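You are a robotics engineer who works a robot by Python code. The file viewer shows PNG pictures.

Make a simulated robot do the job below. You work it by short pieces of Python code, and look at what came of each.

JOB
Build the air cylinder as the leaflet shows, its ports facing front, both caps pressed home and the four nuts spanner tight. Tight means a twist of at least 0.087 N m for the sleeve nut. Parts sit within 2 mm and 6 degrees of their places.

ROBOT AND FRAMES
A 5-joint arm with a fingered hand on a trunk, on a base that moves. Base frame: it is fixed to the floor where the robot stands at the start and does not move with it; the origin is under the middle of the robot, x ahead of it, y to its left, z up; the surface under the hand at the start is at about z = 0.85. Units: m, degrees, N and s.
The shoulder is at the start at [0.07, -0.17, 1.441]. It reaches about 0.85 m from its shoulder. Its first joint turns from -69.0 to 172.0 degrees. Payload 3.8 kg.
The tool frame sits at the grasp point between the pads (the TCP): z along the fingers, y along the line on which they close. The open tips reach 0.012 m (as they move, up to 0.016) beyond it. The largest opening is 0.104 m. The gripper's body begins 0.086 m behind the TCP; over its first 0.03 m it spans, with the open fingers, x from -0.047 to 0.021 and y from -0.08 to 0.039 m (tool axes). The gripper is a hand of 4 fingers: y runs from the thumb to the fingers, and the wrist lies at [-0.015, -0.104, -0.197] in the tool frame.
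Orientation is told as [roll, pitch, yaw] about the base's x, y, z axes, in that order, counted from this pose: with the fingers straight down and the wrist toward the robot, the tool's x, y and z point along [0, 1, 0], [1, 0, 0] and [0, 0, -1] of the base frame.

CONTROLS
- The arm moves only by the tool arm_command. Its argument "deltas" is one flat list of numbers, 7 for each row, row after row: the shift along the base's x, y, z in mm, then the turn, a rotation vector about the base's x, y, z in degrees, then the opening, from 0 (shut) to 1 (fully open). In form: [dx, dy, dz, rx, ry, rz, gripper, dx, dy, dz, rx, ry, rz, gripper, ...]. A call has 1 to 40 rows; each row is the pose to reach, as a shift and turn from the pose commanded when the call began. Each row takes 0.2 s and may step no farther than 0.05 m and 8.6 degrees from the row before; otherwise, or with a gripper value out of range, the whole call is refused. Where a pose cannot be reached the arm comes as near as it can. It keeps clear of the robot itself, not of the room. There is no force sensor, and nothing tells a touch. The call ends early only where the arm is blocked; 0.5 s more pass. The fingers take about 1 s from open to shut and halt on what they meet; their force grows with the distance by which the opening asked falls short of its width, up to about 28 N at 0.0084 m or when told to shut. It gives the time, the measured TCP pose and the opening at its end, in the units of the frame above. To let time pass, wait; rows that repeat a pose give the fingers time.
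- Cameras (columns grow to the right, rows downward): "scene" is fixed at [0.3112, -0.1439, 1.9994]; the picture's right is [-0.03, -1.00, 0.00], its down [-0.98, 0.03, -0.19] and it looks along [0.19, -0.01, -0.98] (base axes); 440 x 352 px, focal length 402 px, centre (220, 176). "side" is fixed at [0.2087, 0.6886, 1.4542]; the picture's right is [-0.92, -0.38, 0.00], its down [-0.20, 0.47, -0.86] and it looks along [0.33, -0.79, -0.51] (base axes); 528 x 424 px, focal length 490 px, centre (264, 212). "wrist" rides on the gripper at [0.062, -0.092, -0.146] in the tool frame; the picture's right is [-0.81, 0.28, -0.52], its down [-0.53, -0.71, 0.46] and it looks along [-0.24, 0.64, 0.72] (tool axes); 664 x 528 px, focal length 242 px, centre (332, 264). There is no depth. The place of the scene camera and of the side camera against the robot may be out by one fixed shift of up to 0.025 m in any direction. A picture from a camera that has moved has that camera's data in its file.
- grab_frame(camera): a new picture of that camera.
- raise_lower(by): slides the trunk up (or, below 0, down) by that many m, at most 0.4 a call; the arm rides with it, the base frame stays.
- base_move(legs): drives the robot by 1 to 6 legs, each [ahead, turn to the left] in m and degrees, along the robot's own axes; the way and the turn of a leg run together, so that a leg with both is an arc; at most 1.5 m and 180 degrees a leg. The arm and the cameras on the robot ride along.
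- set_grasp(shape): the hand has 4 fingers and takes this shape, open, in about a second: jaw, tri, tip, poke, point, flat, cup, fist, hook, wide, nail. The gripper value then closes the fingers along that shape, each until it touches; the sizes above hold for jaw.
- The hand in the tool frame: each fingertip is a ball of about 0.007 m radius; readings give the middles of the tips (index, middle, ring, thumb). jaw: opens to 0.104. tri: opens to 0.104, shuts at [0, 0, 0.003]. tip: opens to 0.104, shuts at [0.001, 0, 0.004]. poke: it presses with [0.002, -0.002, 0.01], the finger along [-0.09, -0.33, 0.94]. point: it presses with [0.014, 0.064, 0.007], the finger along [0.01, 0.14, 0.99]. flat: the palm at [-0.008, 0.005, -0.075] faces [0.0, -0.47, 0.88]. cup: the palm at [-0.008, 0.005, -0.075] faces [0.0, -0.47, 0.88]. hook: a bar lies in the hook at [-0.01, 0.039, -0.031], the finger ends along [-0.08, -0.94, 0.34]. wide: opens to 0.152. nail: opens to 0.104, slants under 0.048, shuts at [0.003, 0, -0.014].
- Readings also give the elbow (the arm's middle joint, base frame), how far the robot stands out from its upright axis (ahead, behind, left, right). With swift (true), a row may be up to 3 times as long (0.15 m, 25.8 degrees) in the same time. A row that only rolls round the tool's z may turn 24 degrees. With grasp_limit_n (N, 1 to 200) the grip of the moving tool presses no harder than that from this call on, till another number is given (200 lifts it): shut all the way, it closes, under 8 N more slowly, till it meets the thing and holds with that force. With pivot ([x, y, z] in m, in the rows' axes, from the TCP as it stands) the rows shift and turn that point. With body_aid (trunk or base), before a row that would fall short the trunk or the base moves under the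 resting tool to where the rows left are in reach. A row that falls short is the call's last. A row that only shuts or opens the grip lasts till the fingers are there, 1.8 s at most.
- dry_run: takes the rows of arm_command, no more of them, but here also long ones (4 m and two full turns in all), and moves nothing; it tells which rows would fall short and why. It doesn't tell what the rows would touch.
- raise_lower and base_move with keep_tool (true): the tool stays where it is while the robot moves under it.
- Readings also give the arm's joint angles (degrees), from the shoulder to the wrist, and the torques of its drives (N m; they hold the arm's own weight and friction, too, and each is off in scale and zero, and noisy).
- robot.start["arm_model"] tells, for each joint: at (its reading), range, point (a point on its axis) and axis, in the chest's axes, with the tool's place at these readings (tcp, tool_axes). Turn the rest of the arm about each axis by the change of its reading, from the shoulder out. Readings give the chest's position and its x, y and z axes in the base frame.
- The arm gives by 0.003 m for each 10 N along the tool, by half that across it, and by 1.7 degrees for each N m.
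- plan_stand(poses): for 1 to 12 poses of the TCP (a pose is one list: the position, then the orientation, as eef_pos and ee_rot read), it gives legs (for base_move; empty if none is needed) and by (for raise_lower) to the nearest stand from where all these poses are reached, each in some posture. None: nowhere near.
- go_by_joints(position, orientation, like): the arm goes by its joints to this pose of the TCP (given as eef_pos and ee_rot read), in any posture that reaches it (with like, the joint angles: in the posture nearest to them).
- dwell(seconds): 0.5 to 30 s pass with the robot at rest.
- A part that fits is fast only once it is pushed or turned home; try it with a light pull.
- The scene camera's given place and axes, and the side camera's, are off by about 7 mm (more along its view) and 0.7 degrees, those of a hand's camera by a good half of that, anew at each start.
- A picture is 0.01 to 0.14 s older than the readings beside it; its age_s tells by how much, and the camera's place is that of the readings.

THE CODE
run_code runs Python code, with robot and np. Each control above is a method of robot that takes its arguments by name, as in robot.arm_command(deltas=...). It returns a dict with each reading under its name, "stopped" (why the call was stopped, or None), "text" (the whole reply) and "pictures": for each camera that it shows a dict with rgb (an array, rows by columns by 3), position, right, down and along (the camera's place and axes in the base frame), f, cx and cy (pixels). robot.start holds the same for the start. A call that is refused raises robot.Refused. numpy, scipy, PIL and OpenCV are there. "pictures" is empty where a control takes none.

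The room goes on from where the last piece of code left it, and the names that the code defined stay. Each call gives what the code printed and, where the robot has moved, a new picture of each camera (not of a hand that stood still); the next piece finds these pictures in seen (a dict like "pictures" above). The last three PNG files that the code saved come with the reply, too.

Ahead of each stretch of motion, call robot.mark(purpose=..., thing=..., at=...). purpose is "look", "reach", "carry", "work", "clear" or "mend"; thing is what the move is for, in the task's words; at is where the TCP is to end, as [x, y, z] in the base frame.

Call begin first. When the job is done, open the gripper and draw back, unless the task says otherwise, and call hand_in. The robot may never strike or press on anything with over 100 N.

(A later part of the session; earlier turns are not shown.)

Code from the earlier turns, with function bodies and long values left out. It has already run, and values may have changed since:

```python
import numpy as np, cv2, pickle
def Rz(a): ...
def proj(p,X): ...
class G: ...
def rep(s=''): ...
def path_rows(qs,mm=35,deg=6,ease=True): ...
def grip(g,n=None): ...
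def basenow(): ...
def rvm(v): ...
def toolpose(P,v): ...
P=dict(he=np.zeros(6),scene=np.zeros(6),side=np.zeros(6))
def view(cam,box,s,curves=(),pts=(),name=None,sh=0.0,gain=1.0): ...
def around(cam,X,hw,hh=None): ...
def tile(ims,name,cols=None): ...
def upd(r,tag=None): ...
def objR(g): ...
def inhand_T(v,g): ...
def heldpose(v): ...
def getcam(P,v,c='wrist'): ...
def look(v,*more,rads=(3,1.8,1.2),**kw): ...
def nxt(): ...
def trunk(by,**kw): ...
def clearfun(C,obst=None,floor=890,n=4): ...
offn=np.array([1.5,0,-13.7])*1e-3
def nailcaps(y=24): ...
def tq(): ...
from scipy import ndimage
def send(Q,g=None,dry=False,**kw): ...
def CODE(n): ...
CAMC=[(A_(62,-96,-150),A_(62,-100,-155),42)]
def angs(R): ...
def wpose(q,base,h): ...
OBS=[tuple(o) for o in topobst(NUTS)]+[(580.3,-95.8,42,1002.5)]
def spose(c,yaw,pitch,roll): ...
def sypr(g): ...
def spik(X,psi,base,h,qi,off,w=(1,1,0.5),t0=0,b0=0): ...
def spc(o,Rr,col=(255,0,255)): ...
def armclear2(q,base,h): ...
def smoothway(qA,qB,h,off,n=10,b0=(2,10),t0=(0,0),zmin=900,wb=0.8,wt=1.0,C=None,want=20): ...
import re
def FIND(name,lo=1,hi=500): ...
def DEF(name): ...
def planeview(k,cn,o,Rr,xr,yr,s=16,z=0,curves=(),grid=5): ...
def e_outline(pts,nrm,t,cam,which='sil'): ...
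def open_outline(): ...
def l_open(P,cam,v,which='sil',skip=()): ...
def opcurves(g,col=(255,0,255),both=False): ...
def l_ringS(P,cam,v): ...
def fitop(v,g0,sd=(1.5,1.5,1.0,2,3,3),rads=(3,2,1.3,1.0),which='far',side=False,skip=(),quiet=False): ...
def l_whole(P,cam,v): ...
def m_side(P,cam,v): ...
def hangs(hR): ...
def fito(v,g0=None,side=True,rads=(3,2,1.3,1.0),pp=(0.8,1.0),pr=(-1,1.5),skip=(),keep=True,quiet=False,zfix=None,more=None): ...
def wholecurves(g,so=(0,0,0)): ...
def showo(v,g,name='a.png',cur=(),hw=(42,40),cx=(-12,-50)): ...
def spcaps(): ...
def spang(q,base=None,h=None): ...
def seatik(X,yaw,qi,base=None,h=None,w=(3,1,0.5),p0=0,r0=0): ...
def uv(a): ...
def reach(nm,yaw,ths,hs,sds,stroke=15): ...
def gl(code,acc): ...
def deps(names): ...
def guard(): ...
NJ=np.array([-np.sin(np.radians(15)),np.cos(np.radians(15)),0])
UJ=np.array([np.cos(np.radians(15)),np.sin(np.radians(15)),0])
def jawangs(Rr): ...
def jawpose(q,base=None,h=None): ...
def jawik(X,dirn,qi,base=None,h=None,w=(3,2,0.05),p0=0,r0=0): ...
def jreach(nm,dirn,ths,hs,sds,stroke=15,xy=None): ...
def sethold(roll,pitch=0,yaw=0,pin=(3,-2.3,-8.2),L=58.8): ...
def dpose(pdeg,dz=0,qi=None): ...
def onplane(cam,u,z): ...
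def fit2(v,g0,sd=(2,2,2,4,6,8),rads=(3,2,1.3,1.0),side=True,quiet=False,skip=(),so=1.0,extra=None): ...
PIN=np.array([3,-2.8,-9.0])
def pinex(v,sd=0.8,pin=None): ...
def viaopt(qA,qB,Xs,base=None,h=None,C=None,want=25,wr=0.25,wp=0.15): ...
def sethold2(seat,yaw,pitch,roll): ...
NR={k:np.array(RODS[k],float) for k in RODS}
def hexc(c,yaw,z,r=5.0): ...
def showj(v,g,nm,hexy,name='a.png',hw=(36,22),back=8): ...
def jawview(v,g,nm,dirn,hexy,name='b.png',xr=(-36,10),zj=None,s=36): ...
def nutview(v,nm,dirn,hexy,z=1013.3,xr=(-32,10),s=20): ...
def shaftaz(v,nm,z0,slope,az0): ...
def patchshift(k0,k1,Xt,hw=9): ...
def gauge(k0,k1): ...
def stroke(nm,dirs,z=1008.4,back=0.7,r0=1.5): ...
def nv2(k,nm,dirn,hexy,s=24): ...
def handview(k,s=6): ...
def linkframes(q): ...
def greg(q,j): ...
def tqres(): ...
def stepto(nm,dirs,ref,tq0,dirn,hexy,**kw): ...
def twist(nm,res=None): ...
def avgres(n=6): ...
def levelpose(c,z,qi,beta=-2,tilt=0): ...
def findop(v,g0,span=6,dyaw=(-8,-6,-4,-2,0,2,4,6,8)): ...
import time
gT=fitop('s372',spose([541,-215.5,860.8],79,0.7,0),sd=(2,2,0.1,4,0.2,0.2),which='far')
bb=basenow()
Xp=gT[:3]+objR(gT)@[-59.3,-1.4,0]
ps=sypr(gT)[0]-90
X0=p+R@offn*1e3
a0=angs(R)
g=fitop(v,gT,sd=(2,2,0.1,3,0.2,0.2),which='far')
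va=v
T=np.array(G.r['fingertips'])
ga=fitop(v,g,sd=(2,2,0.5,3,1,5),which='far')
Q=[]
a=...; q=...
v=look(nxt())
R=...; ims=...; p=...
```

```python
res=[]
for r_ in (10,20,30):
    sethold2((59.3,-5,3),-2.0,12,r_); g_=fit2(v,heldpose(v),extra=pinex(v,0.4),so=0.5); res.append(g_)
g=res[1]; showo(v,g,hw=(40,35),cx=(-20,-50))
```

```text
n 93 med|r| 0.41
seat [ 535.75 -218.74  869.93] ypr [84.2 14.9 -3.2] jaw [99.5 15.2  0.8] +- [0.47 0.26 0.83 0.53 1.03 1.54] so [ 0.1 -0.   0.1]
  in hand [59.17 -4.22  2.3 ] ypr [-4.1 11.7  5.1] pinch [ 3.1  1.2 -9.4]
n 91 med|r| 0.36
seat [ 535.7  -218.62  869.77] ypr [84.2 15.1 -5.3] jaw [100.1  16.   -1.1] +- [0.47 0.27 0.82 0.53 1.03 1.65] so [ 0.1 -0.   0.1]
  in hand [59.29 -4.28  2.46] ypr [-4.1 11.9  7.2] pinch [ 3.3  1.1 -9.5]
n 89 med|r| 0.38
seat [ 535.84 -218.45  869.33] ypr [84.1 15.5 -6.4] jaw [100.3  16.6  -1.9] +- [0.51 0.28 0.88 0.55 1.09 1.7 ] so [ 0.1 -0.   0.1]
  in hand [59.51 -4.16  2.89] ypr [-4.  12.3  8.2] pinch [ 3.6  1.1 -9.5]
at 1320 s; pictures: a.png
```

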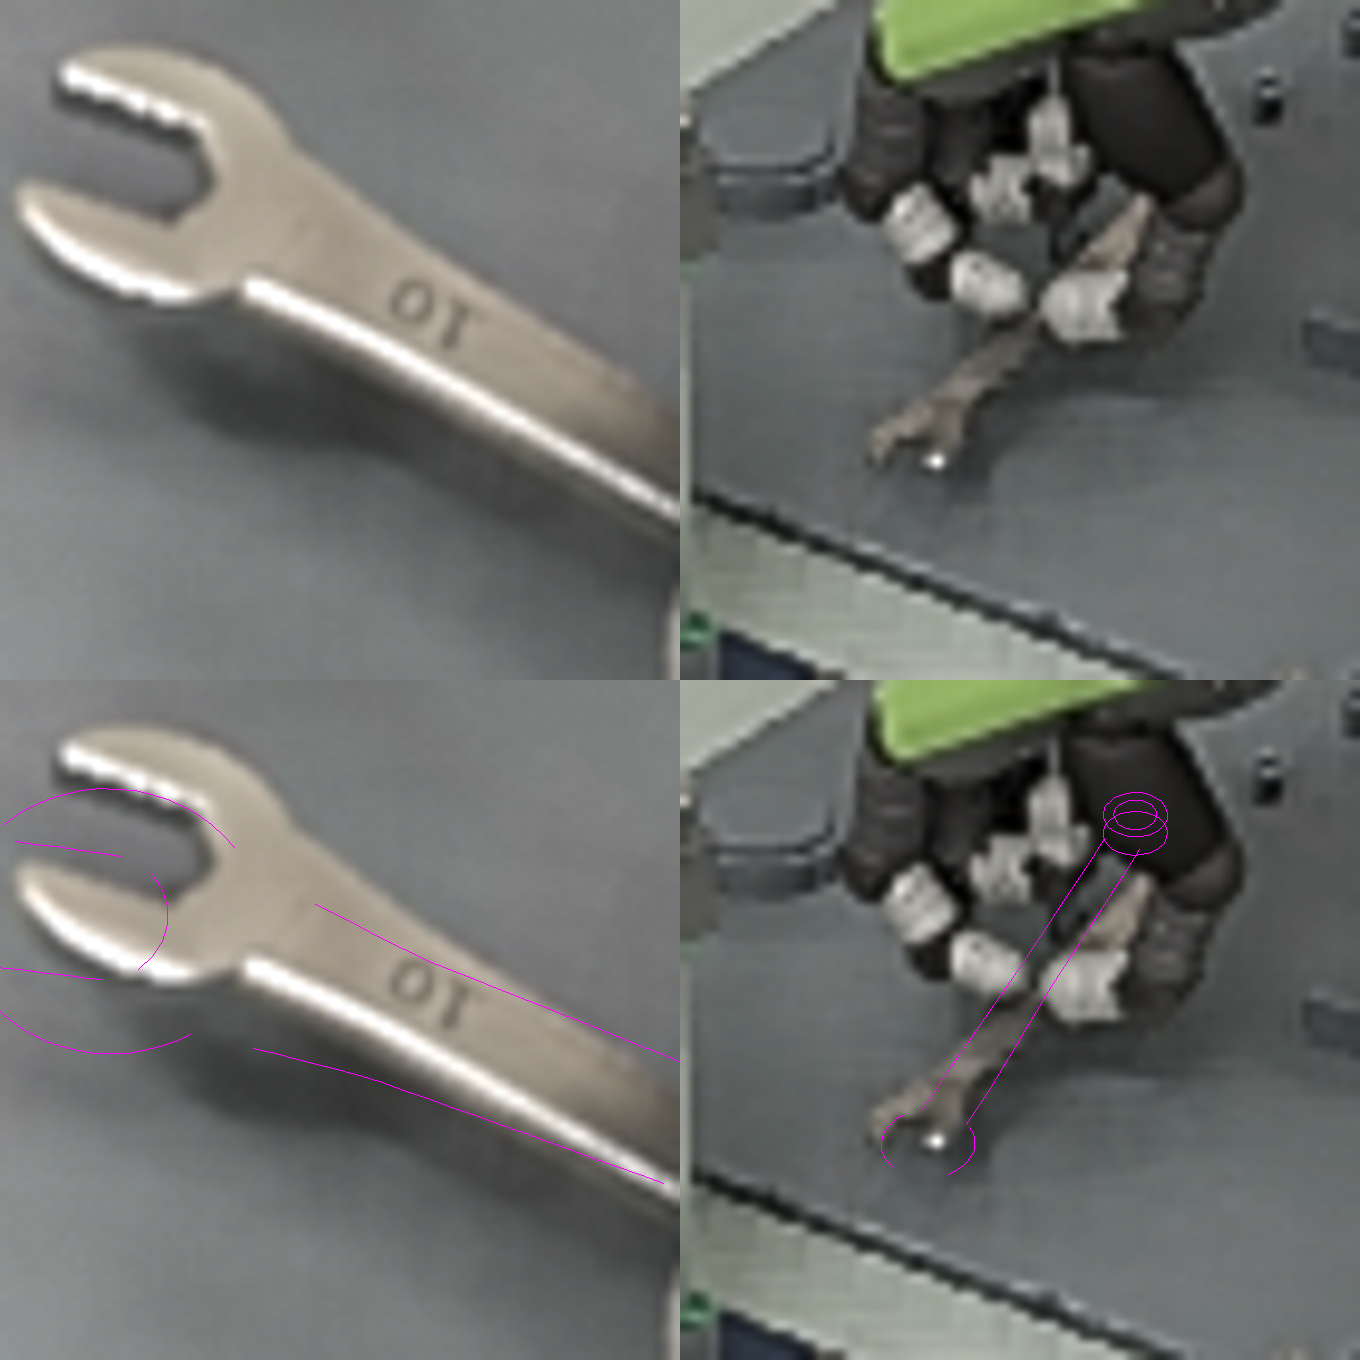

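```python
for n in ['opcurves','l_open','wholecurves','spose','sypr','objR','lcam','inframe']:
    try: DEF(n)
    except Exception as e: print(n,repr(e))
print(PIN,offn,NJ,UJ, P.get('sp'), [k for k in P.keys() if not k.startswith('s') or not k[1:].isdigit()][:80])
```

```text
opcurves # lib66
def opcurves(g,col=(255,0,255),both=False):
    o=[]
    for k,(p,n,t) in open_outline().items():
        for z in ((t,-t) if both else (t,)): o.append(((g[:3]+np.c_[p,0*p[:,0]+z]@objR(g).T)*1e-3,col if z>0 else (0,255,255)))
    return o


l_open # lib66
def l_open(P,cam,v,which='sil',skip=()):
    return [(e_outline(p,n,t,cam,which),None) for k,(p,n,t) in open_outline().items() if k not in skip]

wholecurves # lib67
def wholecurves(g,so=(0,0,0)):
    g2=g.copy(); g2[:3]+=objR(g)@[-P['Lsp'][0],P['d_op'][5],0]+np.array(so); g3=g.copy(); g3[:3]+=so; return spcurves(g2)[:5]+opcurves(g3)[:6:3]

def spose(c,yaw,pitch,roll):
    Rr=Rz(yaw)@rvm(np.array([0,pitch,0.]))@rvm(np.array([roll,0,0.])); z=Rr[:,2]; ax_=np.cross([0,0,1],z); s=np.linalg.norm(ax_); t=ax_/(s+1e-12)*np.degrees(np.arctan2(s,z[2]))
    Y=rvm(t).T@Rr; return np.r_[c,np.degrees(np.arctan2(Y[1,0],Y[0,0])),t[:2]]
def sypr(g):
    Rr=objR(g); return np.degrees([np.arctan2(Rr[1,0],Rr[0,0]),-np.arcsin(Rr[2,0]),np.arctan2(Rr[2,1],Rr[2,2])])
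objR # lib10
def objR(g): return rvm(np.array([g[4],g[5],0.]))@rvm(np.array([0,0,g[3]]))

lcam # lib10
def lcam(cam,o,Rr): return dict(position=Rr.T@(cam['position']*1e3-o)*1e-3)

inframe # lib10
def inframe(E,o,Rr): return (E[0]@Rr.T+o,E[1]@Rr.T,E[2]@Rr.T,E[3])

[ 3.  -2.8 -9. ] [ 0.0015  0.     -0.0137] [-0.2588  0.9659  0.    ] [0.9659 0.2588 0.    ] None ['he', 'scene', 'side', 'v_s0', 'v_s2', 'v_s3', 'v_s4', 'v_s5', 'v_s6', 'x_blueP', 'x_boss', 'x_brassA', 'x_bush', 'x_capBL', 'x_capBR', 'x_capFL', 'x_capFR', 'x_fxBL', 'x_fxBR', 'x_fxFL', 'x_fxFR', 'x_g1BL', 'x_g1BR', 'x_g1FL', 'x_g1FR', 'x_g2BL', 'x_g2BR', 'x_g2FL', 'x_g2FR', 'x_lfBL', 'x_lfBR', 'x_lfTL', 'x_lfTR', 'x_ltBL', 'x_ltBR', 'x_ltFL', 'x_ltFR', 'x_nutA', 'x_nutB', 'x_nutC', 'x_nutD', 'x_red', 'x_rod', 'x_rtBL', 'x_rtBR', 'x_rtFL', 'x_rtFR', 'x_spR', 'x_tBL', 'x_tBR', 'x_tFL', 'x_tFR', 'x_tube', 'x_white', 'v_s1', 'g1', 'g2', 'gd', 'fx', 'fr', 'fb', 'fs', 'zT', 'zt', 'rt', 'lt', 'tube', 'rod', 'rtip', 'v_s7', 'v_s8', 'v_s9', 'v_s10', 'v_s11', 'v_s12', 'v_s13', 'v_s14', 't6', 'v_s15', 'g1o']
at 1320 s; pictures: none, as the robot has not moved
```

```python
src='''
from scipy.optimize import differential_evolution
def holdof(x):
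    """x: seat distance from the pinch, yaw, pitch, roll, pinch y, pinch z (tool axes)"""
    hR=Rz(x[1])@rvm(np.array([0,-x[2],0.]))@rvm(np.array([-x[3]/np.cos(np.radians(x[2])),0,0.]))@np.diag([1.,-1,-1])
    return np.array([3.0,x[4],x[5]])-hR@np.array([-x[0],-1.4,0]),hR
def edgemaps(cam,sg=0.7):
    a=cam['rgb'].astype(float); L=np.log(a.mean(2)+20); C=np.log(a[...,0]+20)-np.log(a[...,2]+20)
    return [np.stack([ndimage.gaussian_filter(m,s,order=o) for o in ((0,1),(1,0))]) for m,s in ((L,sg),(C,sg+0.3))]
def holdscore(v,cams=('wrist','side'),wt=(1,0.5)):
    O=open_outline(); ks=list(O); Pp=np.concatenate([O[k][0] for k in ks]); Nn=np.concatenate([O[k][1] for k in ks]); Tt=np.concatenate([np.broadcast_to(O[k][2],len(O[k][0])) for k in ks])
    Wt=np.concatenate([np.full(len(O[k][0]),1.0/len(O[k][0])) for k in ks]); Wt/=Wt.sum(); Tg=np.c_[-Nn[:,1],Nn[:,0]]
    p,R=toolpose(P,v); CM=[(getcam(P,v,c),w) for c,w in zip(cams,wt)]; EM=[edgemaps(c) for c,w in CM]
    def sc(x):
        ho,hR=holdof(x); o=p*1e3+R@ho; Rr=R@hR; s=0
        for (c,w),(EL,EC) in zip(CM,EM):
            cl=Rr.T@(c['position']*1e3-o); fac=((cl[:2]-Pp)*Nn).sum(1)>0; z=np.where(fac,-Tt,Tt)*0.8
            X=o+np.c_[Pp,z]@Rr.T; u=proj(c,X*1e-3); t=proj(c,(X+np.c_[Tg,0*z]@Rr.T*0.3)*1e-3)-u; t/=np.linalg.norm(t,axis=1)[:,None]+1e-9; uu=(u-0.5)[:,::-1].T
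            d=[ndimage.map_coordinates(E[0],uu,order=1,mode='nearest')*t[:,1]-ndimage.map_coordinates(E[1],uu,order=1,mode='nearest')*t[:,0] for E in (EL,EC)]
            s+=w*(Wt*(np.tanh(np.abs(d[0])/0.10)+np.tanh(np.abs(d[1])/0.03))).sum()
        return s
    return sc
def gofhold(v,x):
    p,R=toolpose(P,v); ho,hR=holdof(x); Rr=R@hR
    return spose(p*1e3+R@ho,*np.degrees([np.arctan2(Rr[1,0],Rr[0,0]),-np.arcsin(Rr[2,0]),np.arctan2(Rr[2,1],Rr[2,2])]))
def findhold(v,b=((52,62),(-9,9),(-8,24),(-35,40),(-4,1),(-12,-6.5)),seeds=(0,1,2),**kw):
    sc=holdscore(v,**kw); out=[]
    for s in seeds:
        r=differential_evolution(lambda x:-sc(x),b,seed=s,popsize=14,maxiter=70,tol=1e-3,polish=False); out.append((r.fun,r.x)); print('score %.3f'%-r.fun,r.x.round(1),'seat',holdof(r.x)[0].round(1))
    return min(out,key=lambda o:o[0])[1]
'''
open('lib74.py','w').write(src); exec(src)
t0=time.time(); x=findhold(v); print(time.time()-t0); g=gofhold(v,x); P['so']=np.zeros(3); showo(v,g,hw=(40,35),cx=(-20,-50)); print({k:len(o[0]) for k,o in open_outline().items()})
```

```text
score 2.083 [56.6  4.5  4.8 -3.  -3.1 -8.8] seat [59.4 -0.1 -4.2]
score 2.083 [56.7  4.6  5.  -3.  -3.2 -9. ] seat [59.4 -0.  -4.1]
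score 2.083 [56.6  4.5  4.9 -3.1 -3.1 -8.9] seat [59.4 -0.  -4.1]
27.37953805923462
{('head', 1): 16, ('cheek', 1): 9, ('shaft', 1): 18, ('head', -1): 16, ('cheek', -1): 9, ('shaft', -1): 18, ('throat', 0): 7}
at 1320 s; pictures: a.png
```

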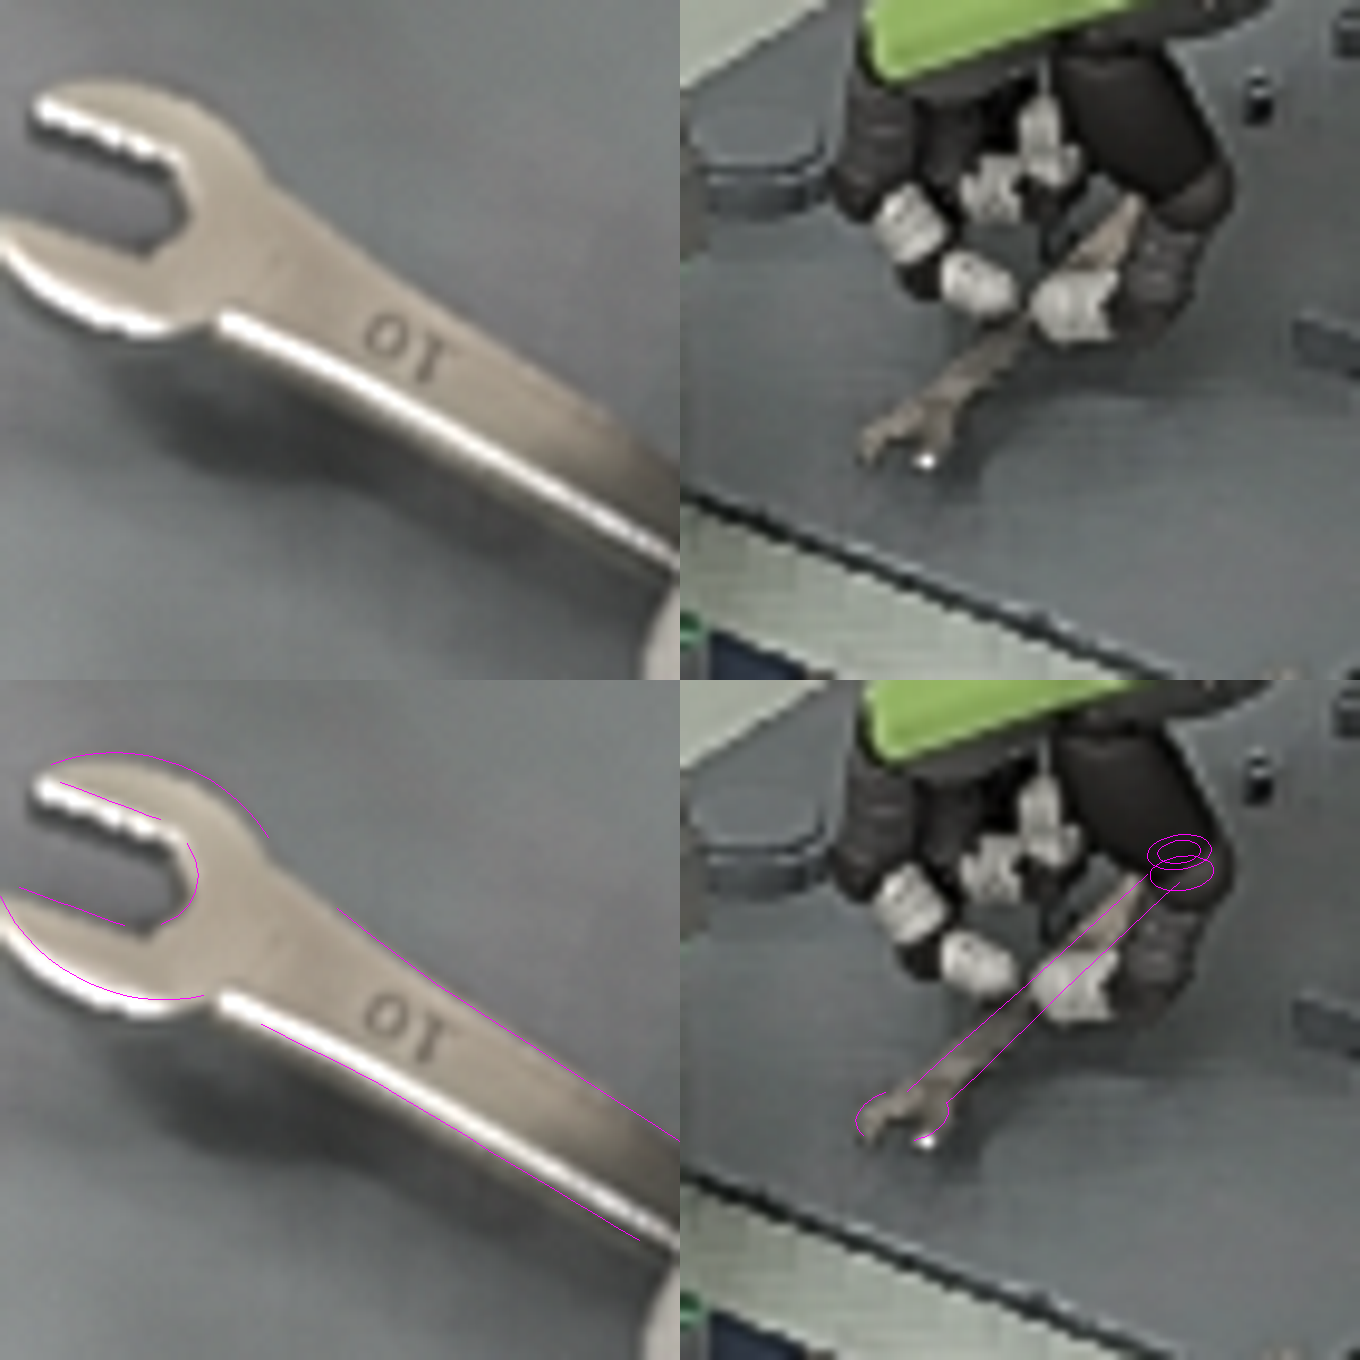

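```python
vA=v; gA=fit2(v,g,extra=pinex(v,0.8),so=0.5,rads=(2,1.3,1.0))
upd(robot.dwell(seconds=4)); v=look(nxt()); print(np.array(G.r['fingertips'])[[0,3]]*1e3,G.w)
G.ho,G.hR=inhand_T(vA,gA); g=fit2(v,heldpose(v),extra=pinex(v,0.8),so=0.5,rads=(3,2,1.3,1.0)); showo(v,g,hw=(40,35),cx=(-16,-50))
```

```text
n 147 med|r| 0.19
seat [ 540.43 -219.02  876.08] ypr [75.8  9.6 16.2] jaw [88.6  5.4 18. ] +- [0.38 0.18 0.63 0.66 0.68 0.58] so [-0.1 -0.1  0.1]
  in hand [59.38  0.25 -4.  ] ypr [  4.    6.1 -14.7] pinch [ 2.2 -2.4 -9.7]
n 106 med|r| 0.10
s376 [-0.16 -0.01 -1.02  0.01 -0.06  0.02] +- [0.09 0.05 0.11 0.03 0.05 0.03]
corr mm [-0.36 -0.95  1.82] deg [-0.12 -0.32  0.39]
[[  5.    8.4 -13.2]
 [  2.4 -13.  -14.7]] 0.0045
n 143 med|r| 0.33
seat [ 539.86 -218.22  877.4 ] ypr [78.   7.8 14.8] jaw [91.4  4.  16.2] +- [0.37 0.19 0.63 0.66 0.75 0.64] so [-0.8 -0.  -0.5]
  in hand [59.63 -0.57 -4.69] ypr [  1.8   4.4 -13.1] pinch [ 2.3 -1.  -8.8]
at 1324 s; pictures: scene, wrist, side, a.png
```

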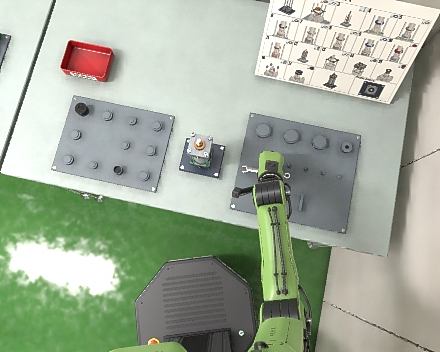

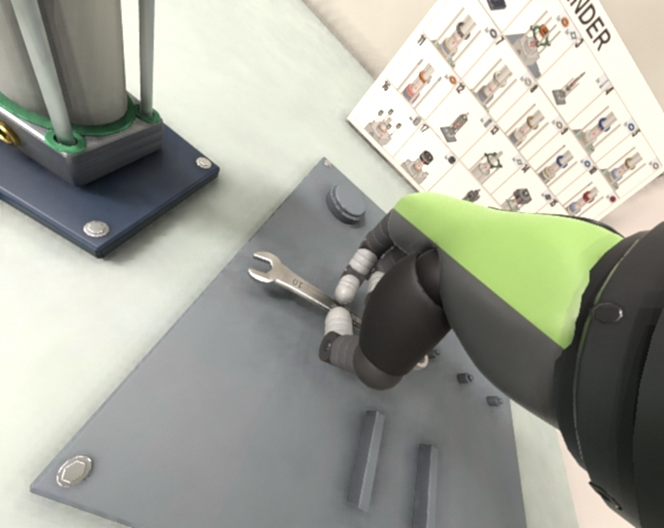

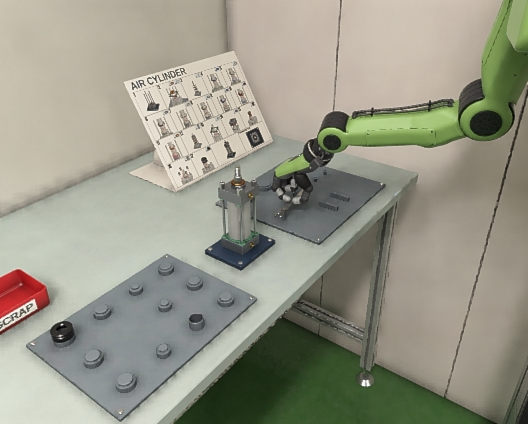

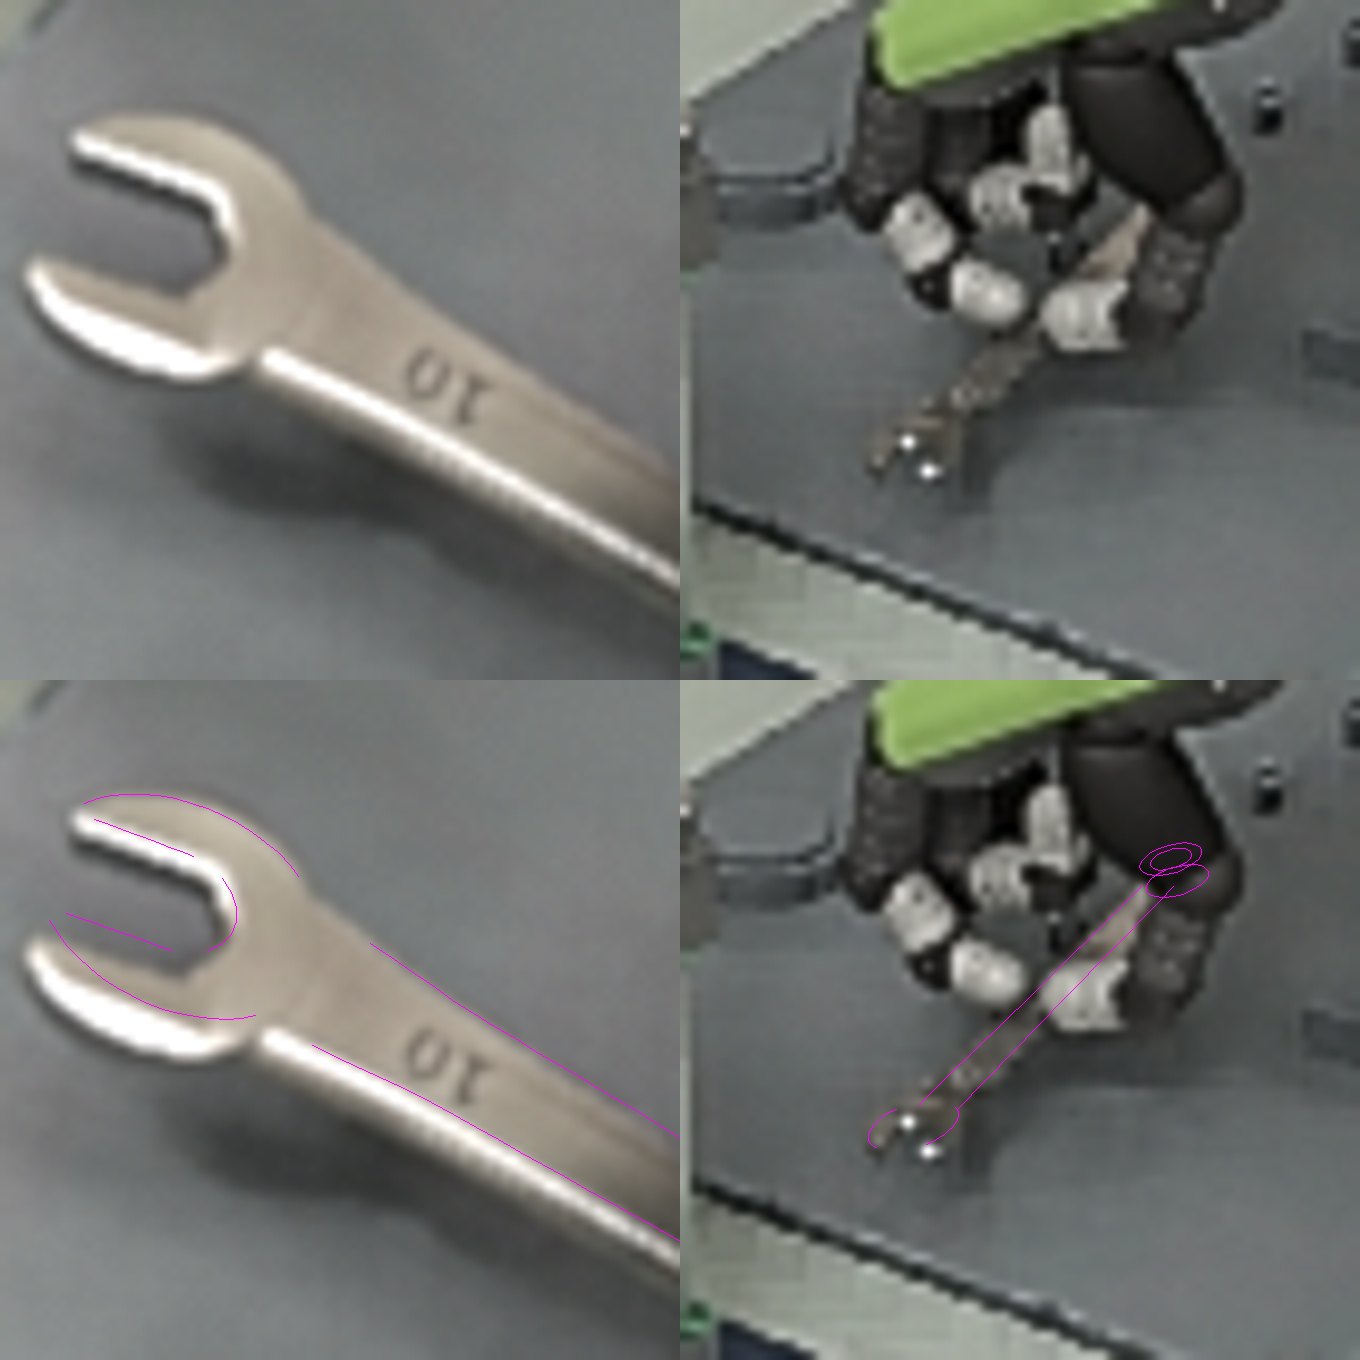

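```python
x=findhold(v,b=((54,60),(-3,9),(-2,12),(-20,25),(-4,0),(-11,-7.5)),seeds=(0,)); g=fit2(v,gofhold(v,x),extra=pinex(v,0.8),so=0.5,rads=(2,1.3,1.0)); showo(v,g,hw=(40,35),cx=(-16,-50))
G.ho,G.hR=inhand_T(v,g)
def sweep(nm,dirs,th,h=None,q=None,z=1008.5,w=(3,1,0.15),p0=3,xy=None):
    b=basenow().copy(); b[2]=th; q=np.array([20,10,75,-30,10.]) if q is None else q; out=[]
    if xy is not None: b[:2]=xy
    for d in dirs:
        q,a,e=jawik(np.r_[NR[nm]-1.5*uv(d),z],d,q,b,G.h if h is None else h,w=w,p0=p0); out.append(q)
        print('  %s th%d d%d'%(nm,th,d),q.round().astype(int),'jaw',a.round().astype(int),'e%.1f'%e,'hand',angs(wpose(q,b,G.h if h is None else h)[1]).round().astype(int))
    return out
for th in (5,15): sweep('FR',(111,96,81,66,51,36),th)
sweep('RR',(117,102,87,72,57,42),5); sweep('RL',(163,148,133,118,103,88),5); sweep('FL',(42,27,12,-3,-18),15)
```

```text
score 1.977 [56.7  4.5  4.7  1.9 -2.7 -7.6] seat [59.4  0.3 -2.9]
n 130 med|r| 0.21
seat [ 540.2  -218.41  876.76] ypr [75.6  9.1 12.3] jaw [88.9  5.8 14.1] +- [0.36 0.18 0.62 0.61 0.72 0.66] so [-0.5 -0.2  0. ]
  in hand [59.55 -0.18 -4.05] ypr [  4.2   5.6 -10.7] pinch [ 2.4 -3.  -9.4]
  FR th5 d111 [ -2   4 105 -52  -9] jaw [111  16   0] e0.0 hand [ 14  14 -11]
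  FR th5 d96 [ -4   5 105 -53  14] jaw [96  0  0] e0.0 hand [-5 11  5]
  FR th5 d81 [ -8   6 104 -48  37] jaw [ 81 -17   0] e0.0 hand [-22   7  22]
  FR th5 d66 [-13   4  97 -29  63] jaw [ 66 -41   1] e0.0 hand [-39   1  45]
  FR th5 d51 [-9 -2 71 14 95] jaw [ 54 -81   5] e0.0 hand [-49 -13  83]
  FR th5 d36 [ -7  -2 107 -73  95] jaw [ 40 -42  38] e0.4 hand [-69 -36  34]
  FR th15 d111 [ -9  18 110 -52  11] jaw [111  15   0] e0.0 hand [ 13  14 -10]
  FR th15 d96 [-11  19 109 -52  33] jaw [96 -1  0] e0.0 hand [-5 11  6]
  FR th15 d81 [-15  19 107 -45  58] jaw [ 81 -20   1] e0.0 hand [-23   6  25]
  FR th15 d66 [-19  15  97 -23  88] jaw [ 67 -50   5] e0.1 hand [-39  -6  52]
  FR th15 d51 [-15  12 109 -59  94] jaw [ 53 -40  23] e0.0 hand [-53 -20  38]
  FR th15 d36 [ -6  10 112 -90  96] jaw [ 38 -24  34] e0.0 hand [-68 -27  19]
  RR th5 d117 [  5   4  98 -48 -19] jaw [117  25   0] e0.0 hand [ 22  14 -20]
  RR th5 d102 [  4   6  97 -53   4] jaw [102   8   0] e0.0 hand [ 3 13 -3]
  RR th5 d87 [  1   7  97 -51  27] jaw [87 -8  0] e0.0 hand [-15   9  13]
  RR th5 d72 [ -3   6  95 -41  51] jaw [ 72 -28   0] e0.0 hand [-33   5  32]
  RR th5 d57 [-6  3 80 -8 81] jaw [ 58 -61   2] e0.0 hand [-47  -5  64]
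  RR th5 d42 [ -6   0  96 -47  96] jaw [ 47 -56  28] e0.0 hand [-61 -29  52]
  RL th5 d163 [ 21  -8  85 -67 -83] jaw [160  43  33] e0.0 hand [ 70 -18 -39]
  RL th5 d148 [  7  -9  95 -43 -77] jaw [145  58  17] e0.0 hand [ 59  -2 -54]
  RL th5 d133 [  5  -5  96 -37 -49] jaw [133  44   1] e0.0 hand [ 43  14 -40]
  RL th5 d118 [  8  -1  94 -49 -20] jaw [118  20   0] e0.0 hand [ 22  14 -16]
  RL th5 d103 [  7   1  93 -52   3] jaw [103   4   0] e0.0 hand [ 3 12  1]
  RL th5 d88 [  4   2  94 -49  26] jaw [ 88 -12   0] e0.0 hand [-15   9  17]
  FL th15 d42 [ -5   5 109 -81  95] jaw [ 45 -33  36] e0.1 hand [-63 -31  27]
  FL th15 d27 [   5    4  105 -105   96] jaw [ 28 -12  43] e0.1 hand [-77 -33   7]
  FL th15 d12 [   9    2  102 -113  105] jaw [13 -4 46] e0.1 hand [-91 -34  -1]
  FL th15 d-3 [   9    0  102 -113  121] jaw [-2 -4 48] e0.1 hand [-106  -36   -2]
  FL th15 d-18 [  10   -2  101 -113  135] jaw [-18  -2  49] e0.1 hand [-121  -37   -4]
at 1324 s; pictures: a.png
```

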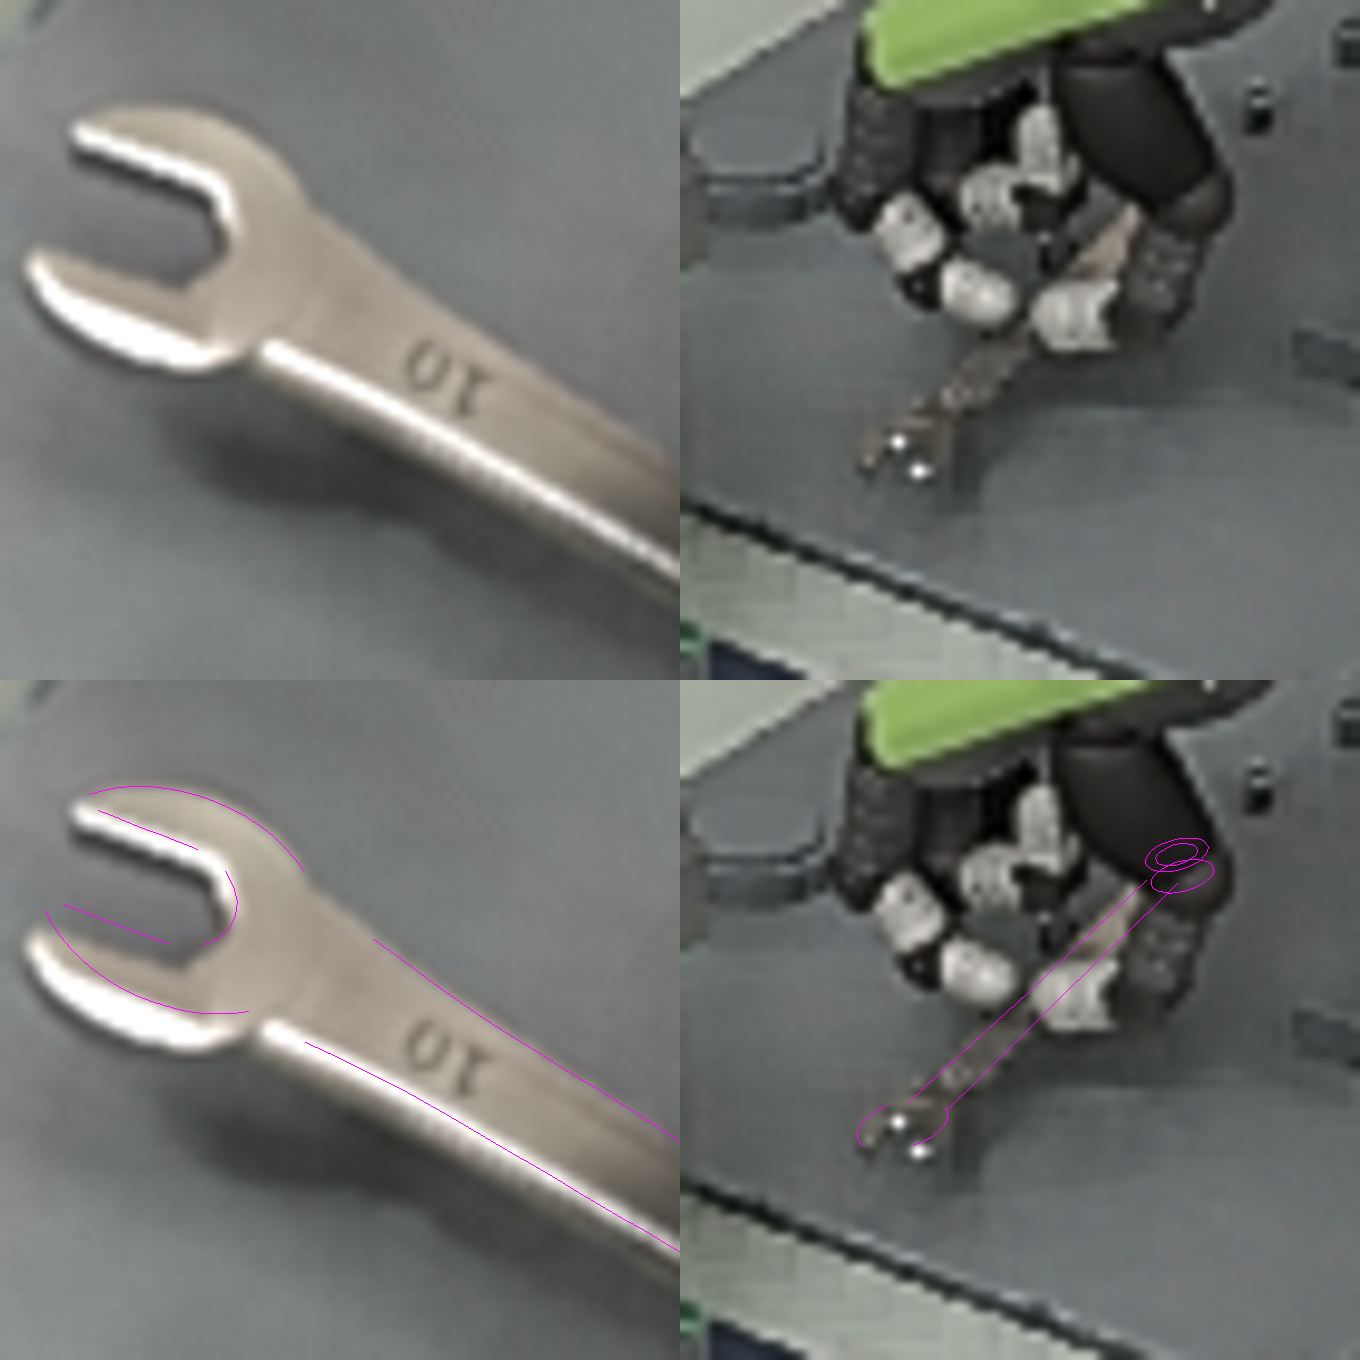

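```python
x3=findhold('s373',b=((54,61),(-5,7),(-8,6),(-20,25),(-4,2),(-12,-6)),seeds=(0,))
ho,hR=inhand_T('s373',spose([539.63,-215.56,860.83],79.5,0.7,0)); print('true',(ho*1e3).round(1),hangs(hR).round(1),(ho*1e3+hR@[-57,-1.4,0]).round(1))
ho,hR=holdof([56.7,4.5,4.7,3,-2.7,-8.6]); G.ho=ho*1e-3; G.hR=hR; print(ho)
bb=basenow(); qs=sweep('FR',(111,101,91,81,71,61),bb[2],w=(3,0.6,0.3),p0=4)
qPre,a,e=jawik(np.r_[NR['FR']-21*uv(111),1009.5],111,qs[0]); print(qPre.round(1),a.round(1),e)
W=viaopt(G.q,qPre,[(541,-218,905),(545,-208,950),(552,-185,992),(558,-155,1010)],wr=0.5,wp=0.5)
Q=path_rows(W,mm=18,deg=4.0); C=nailcaps(11)+spcaps()+CAMC; cf=clearfun(C,OBS,floor=860)
print(len(Q),[int(cf(q).min()) for q in Q],min(armclear2(q,bb,G.h)[0] for q in Q))
for q in Q[::2]: c,a=spang(q); print(c.round(),a.round())
```

```text
score 1.907 [57.7  0.4 -4.   4.7  1.  -6.2] seat [ 60.6  -0.  -10.1]
true [ 60.7  -1.5 -11.3] [ 0.7 -2.4  1.7] [ 3.7 -0.7 -8.9]
[59.4388  0.3394 -3.8808]
  FR th5 d111 [  7   4 102 -72  -6] jaw [111  13   1] e0.0 hand [10 -1 -8]
  FR th5 d101 [  5   5 103 -73   6] jaw [101   6   0] e0.0 hand [ 0 -2 -1]
  FR th5 d91 [  3   5 103 -73  18] jaw [91  0  0] e0.0 hand [-9 -3  5]
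  FR th5 d81 [  1   5 104 -72  30] jaw [81 -7  1] e0.0 hand [-19  -5  11]
  FR th5 d71 [ -2   5 105 -70  43] jaw [ 71 -14   2] e0.0 hand [-28  -7  18]
  FR th5 d61 [ -5   4 106 -68  56] jaw [ 61 -21   5] e0.0 hand [-38 -12  25]
[  6.7   5.8 101.6 -70.7  -6.5] [111.  15.   0.] 4.5673144648838366e-05
13 [11, 25, 41, 57, 65, 60, 52, 42, 30, 16, 5, -1, -4] 95
[ 540. -219.  883.] [76.  9. -2.]
[ 542. -216.  913.] [77. 10. -2.]
[ 545. -209.  945.] [79. 11. -4.]
[ 549. -196.  975.] [81. 12. -5.]
[ 554. -175.  999.] [85. 12. -5.]
[ 560. -146. 1012.] [91. 13. -5.]
[ 561. -132. 1009.] [95. 15. -4.]
at 1324 s; pictures: none, as the robot has not moved
```

```python
ho,hR=holdof([56.7,4.3,5.2,1,-3.0,-9.2]); G.ho=ho*1e-3; G.hR=hR
qPre,a,e=jawik(np.r_[NR['FR']-21*uv(111),1011],111,qs[0],r0=0); print(qPre.round(1),a.round(1),e)
W=viaopt(G.q,qPre,[(541,-218,905),(545,-208,952),(552,-185,998),(559,-155,1016)],wr=0.5,wp=0.5)
Q=path_rows(W,mm=17,deg=4.0)
robot.mark(purpose='carry',thing='spanner',at=list(wpose(qPre,bb,G.h)[0]*1e-3))
send(Q,0); rep(); v=look(nxt(),rads=(5,3,1.8,1.2)); print(np.array(G.r['fingertips'])[[0,3]]*1e3,G.w)
x=findhold(v,b=((53,60),(-5,9),(-4,20),(-25,35),(-4,0),(-11,-7.5)),seeds=(0,)); g=gofhold(v,x); print(g[:3].round(1),jawangs(objR(g)).round(1))
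jawview(v,g,'FR',111,20.5,xr=(-36,10),s=28); showj(v,g,'FR',20.5)
```

```text
[  5.5   5.9 102.5 -68.4  -6.5] [111.   15.7   0. ] 4.8192945460132814e-05
 t1326.9 p [ 0.5725 -0.1898  1.0171] rpy [-10.3  -2.   10.5] w0.0045 h1.4825 base [ 0.0349 -0.0256  5.2   ] | meas-model mm [ 0.9 -0.8  1.4] deg [-0.3 -0.1  0.4]
n 189 med|r| 0.11
s377 [-0.52  0.4   0.02 -0.04 -0.07 -0.13] +- [0.18 0.09 0.14 0.03 0.06 0.03]
corr mm [-0.02 -0.8   1.31] deg [-0.27 -0.06  0.27]
[[  5.    8.4 -13.2]
 [  2.4 -13.  -14.7]] 0.0045
score 1.749 [56.7  2.5  3.4 -2.3 -2.4 -7.6] seat [59.6 -1.4 -4.3]
[ 559.8 -131.6 1010.6] [112.   13.2   3.2]
at 1327 s; pictures: scene, wrist, side, b.png, a.png
```

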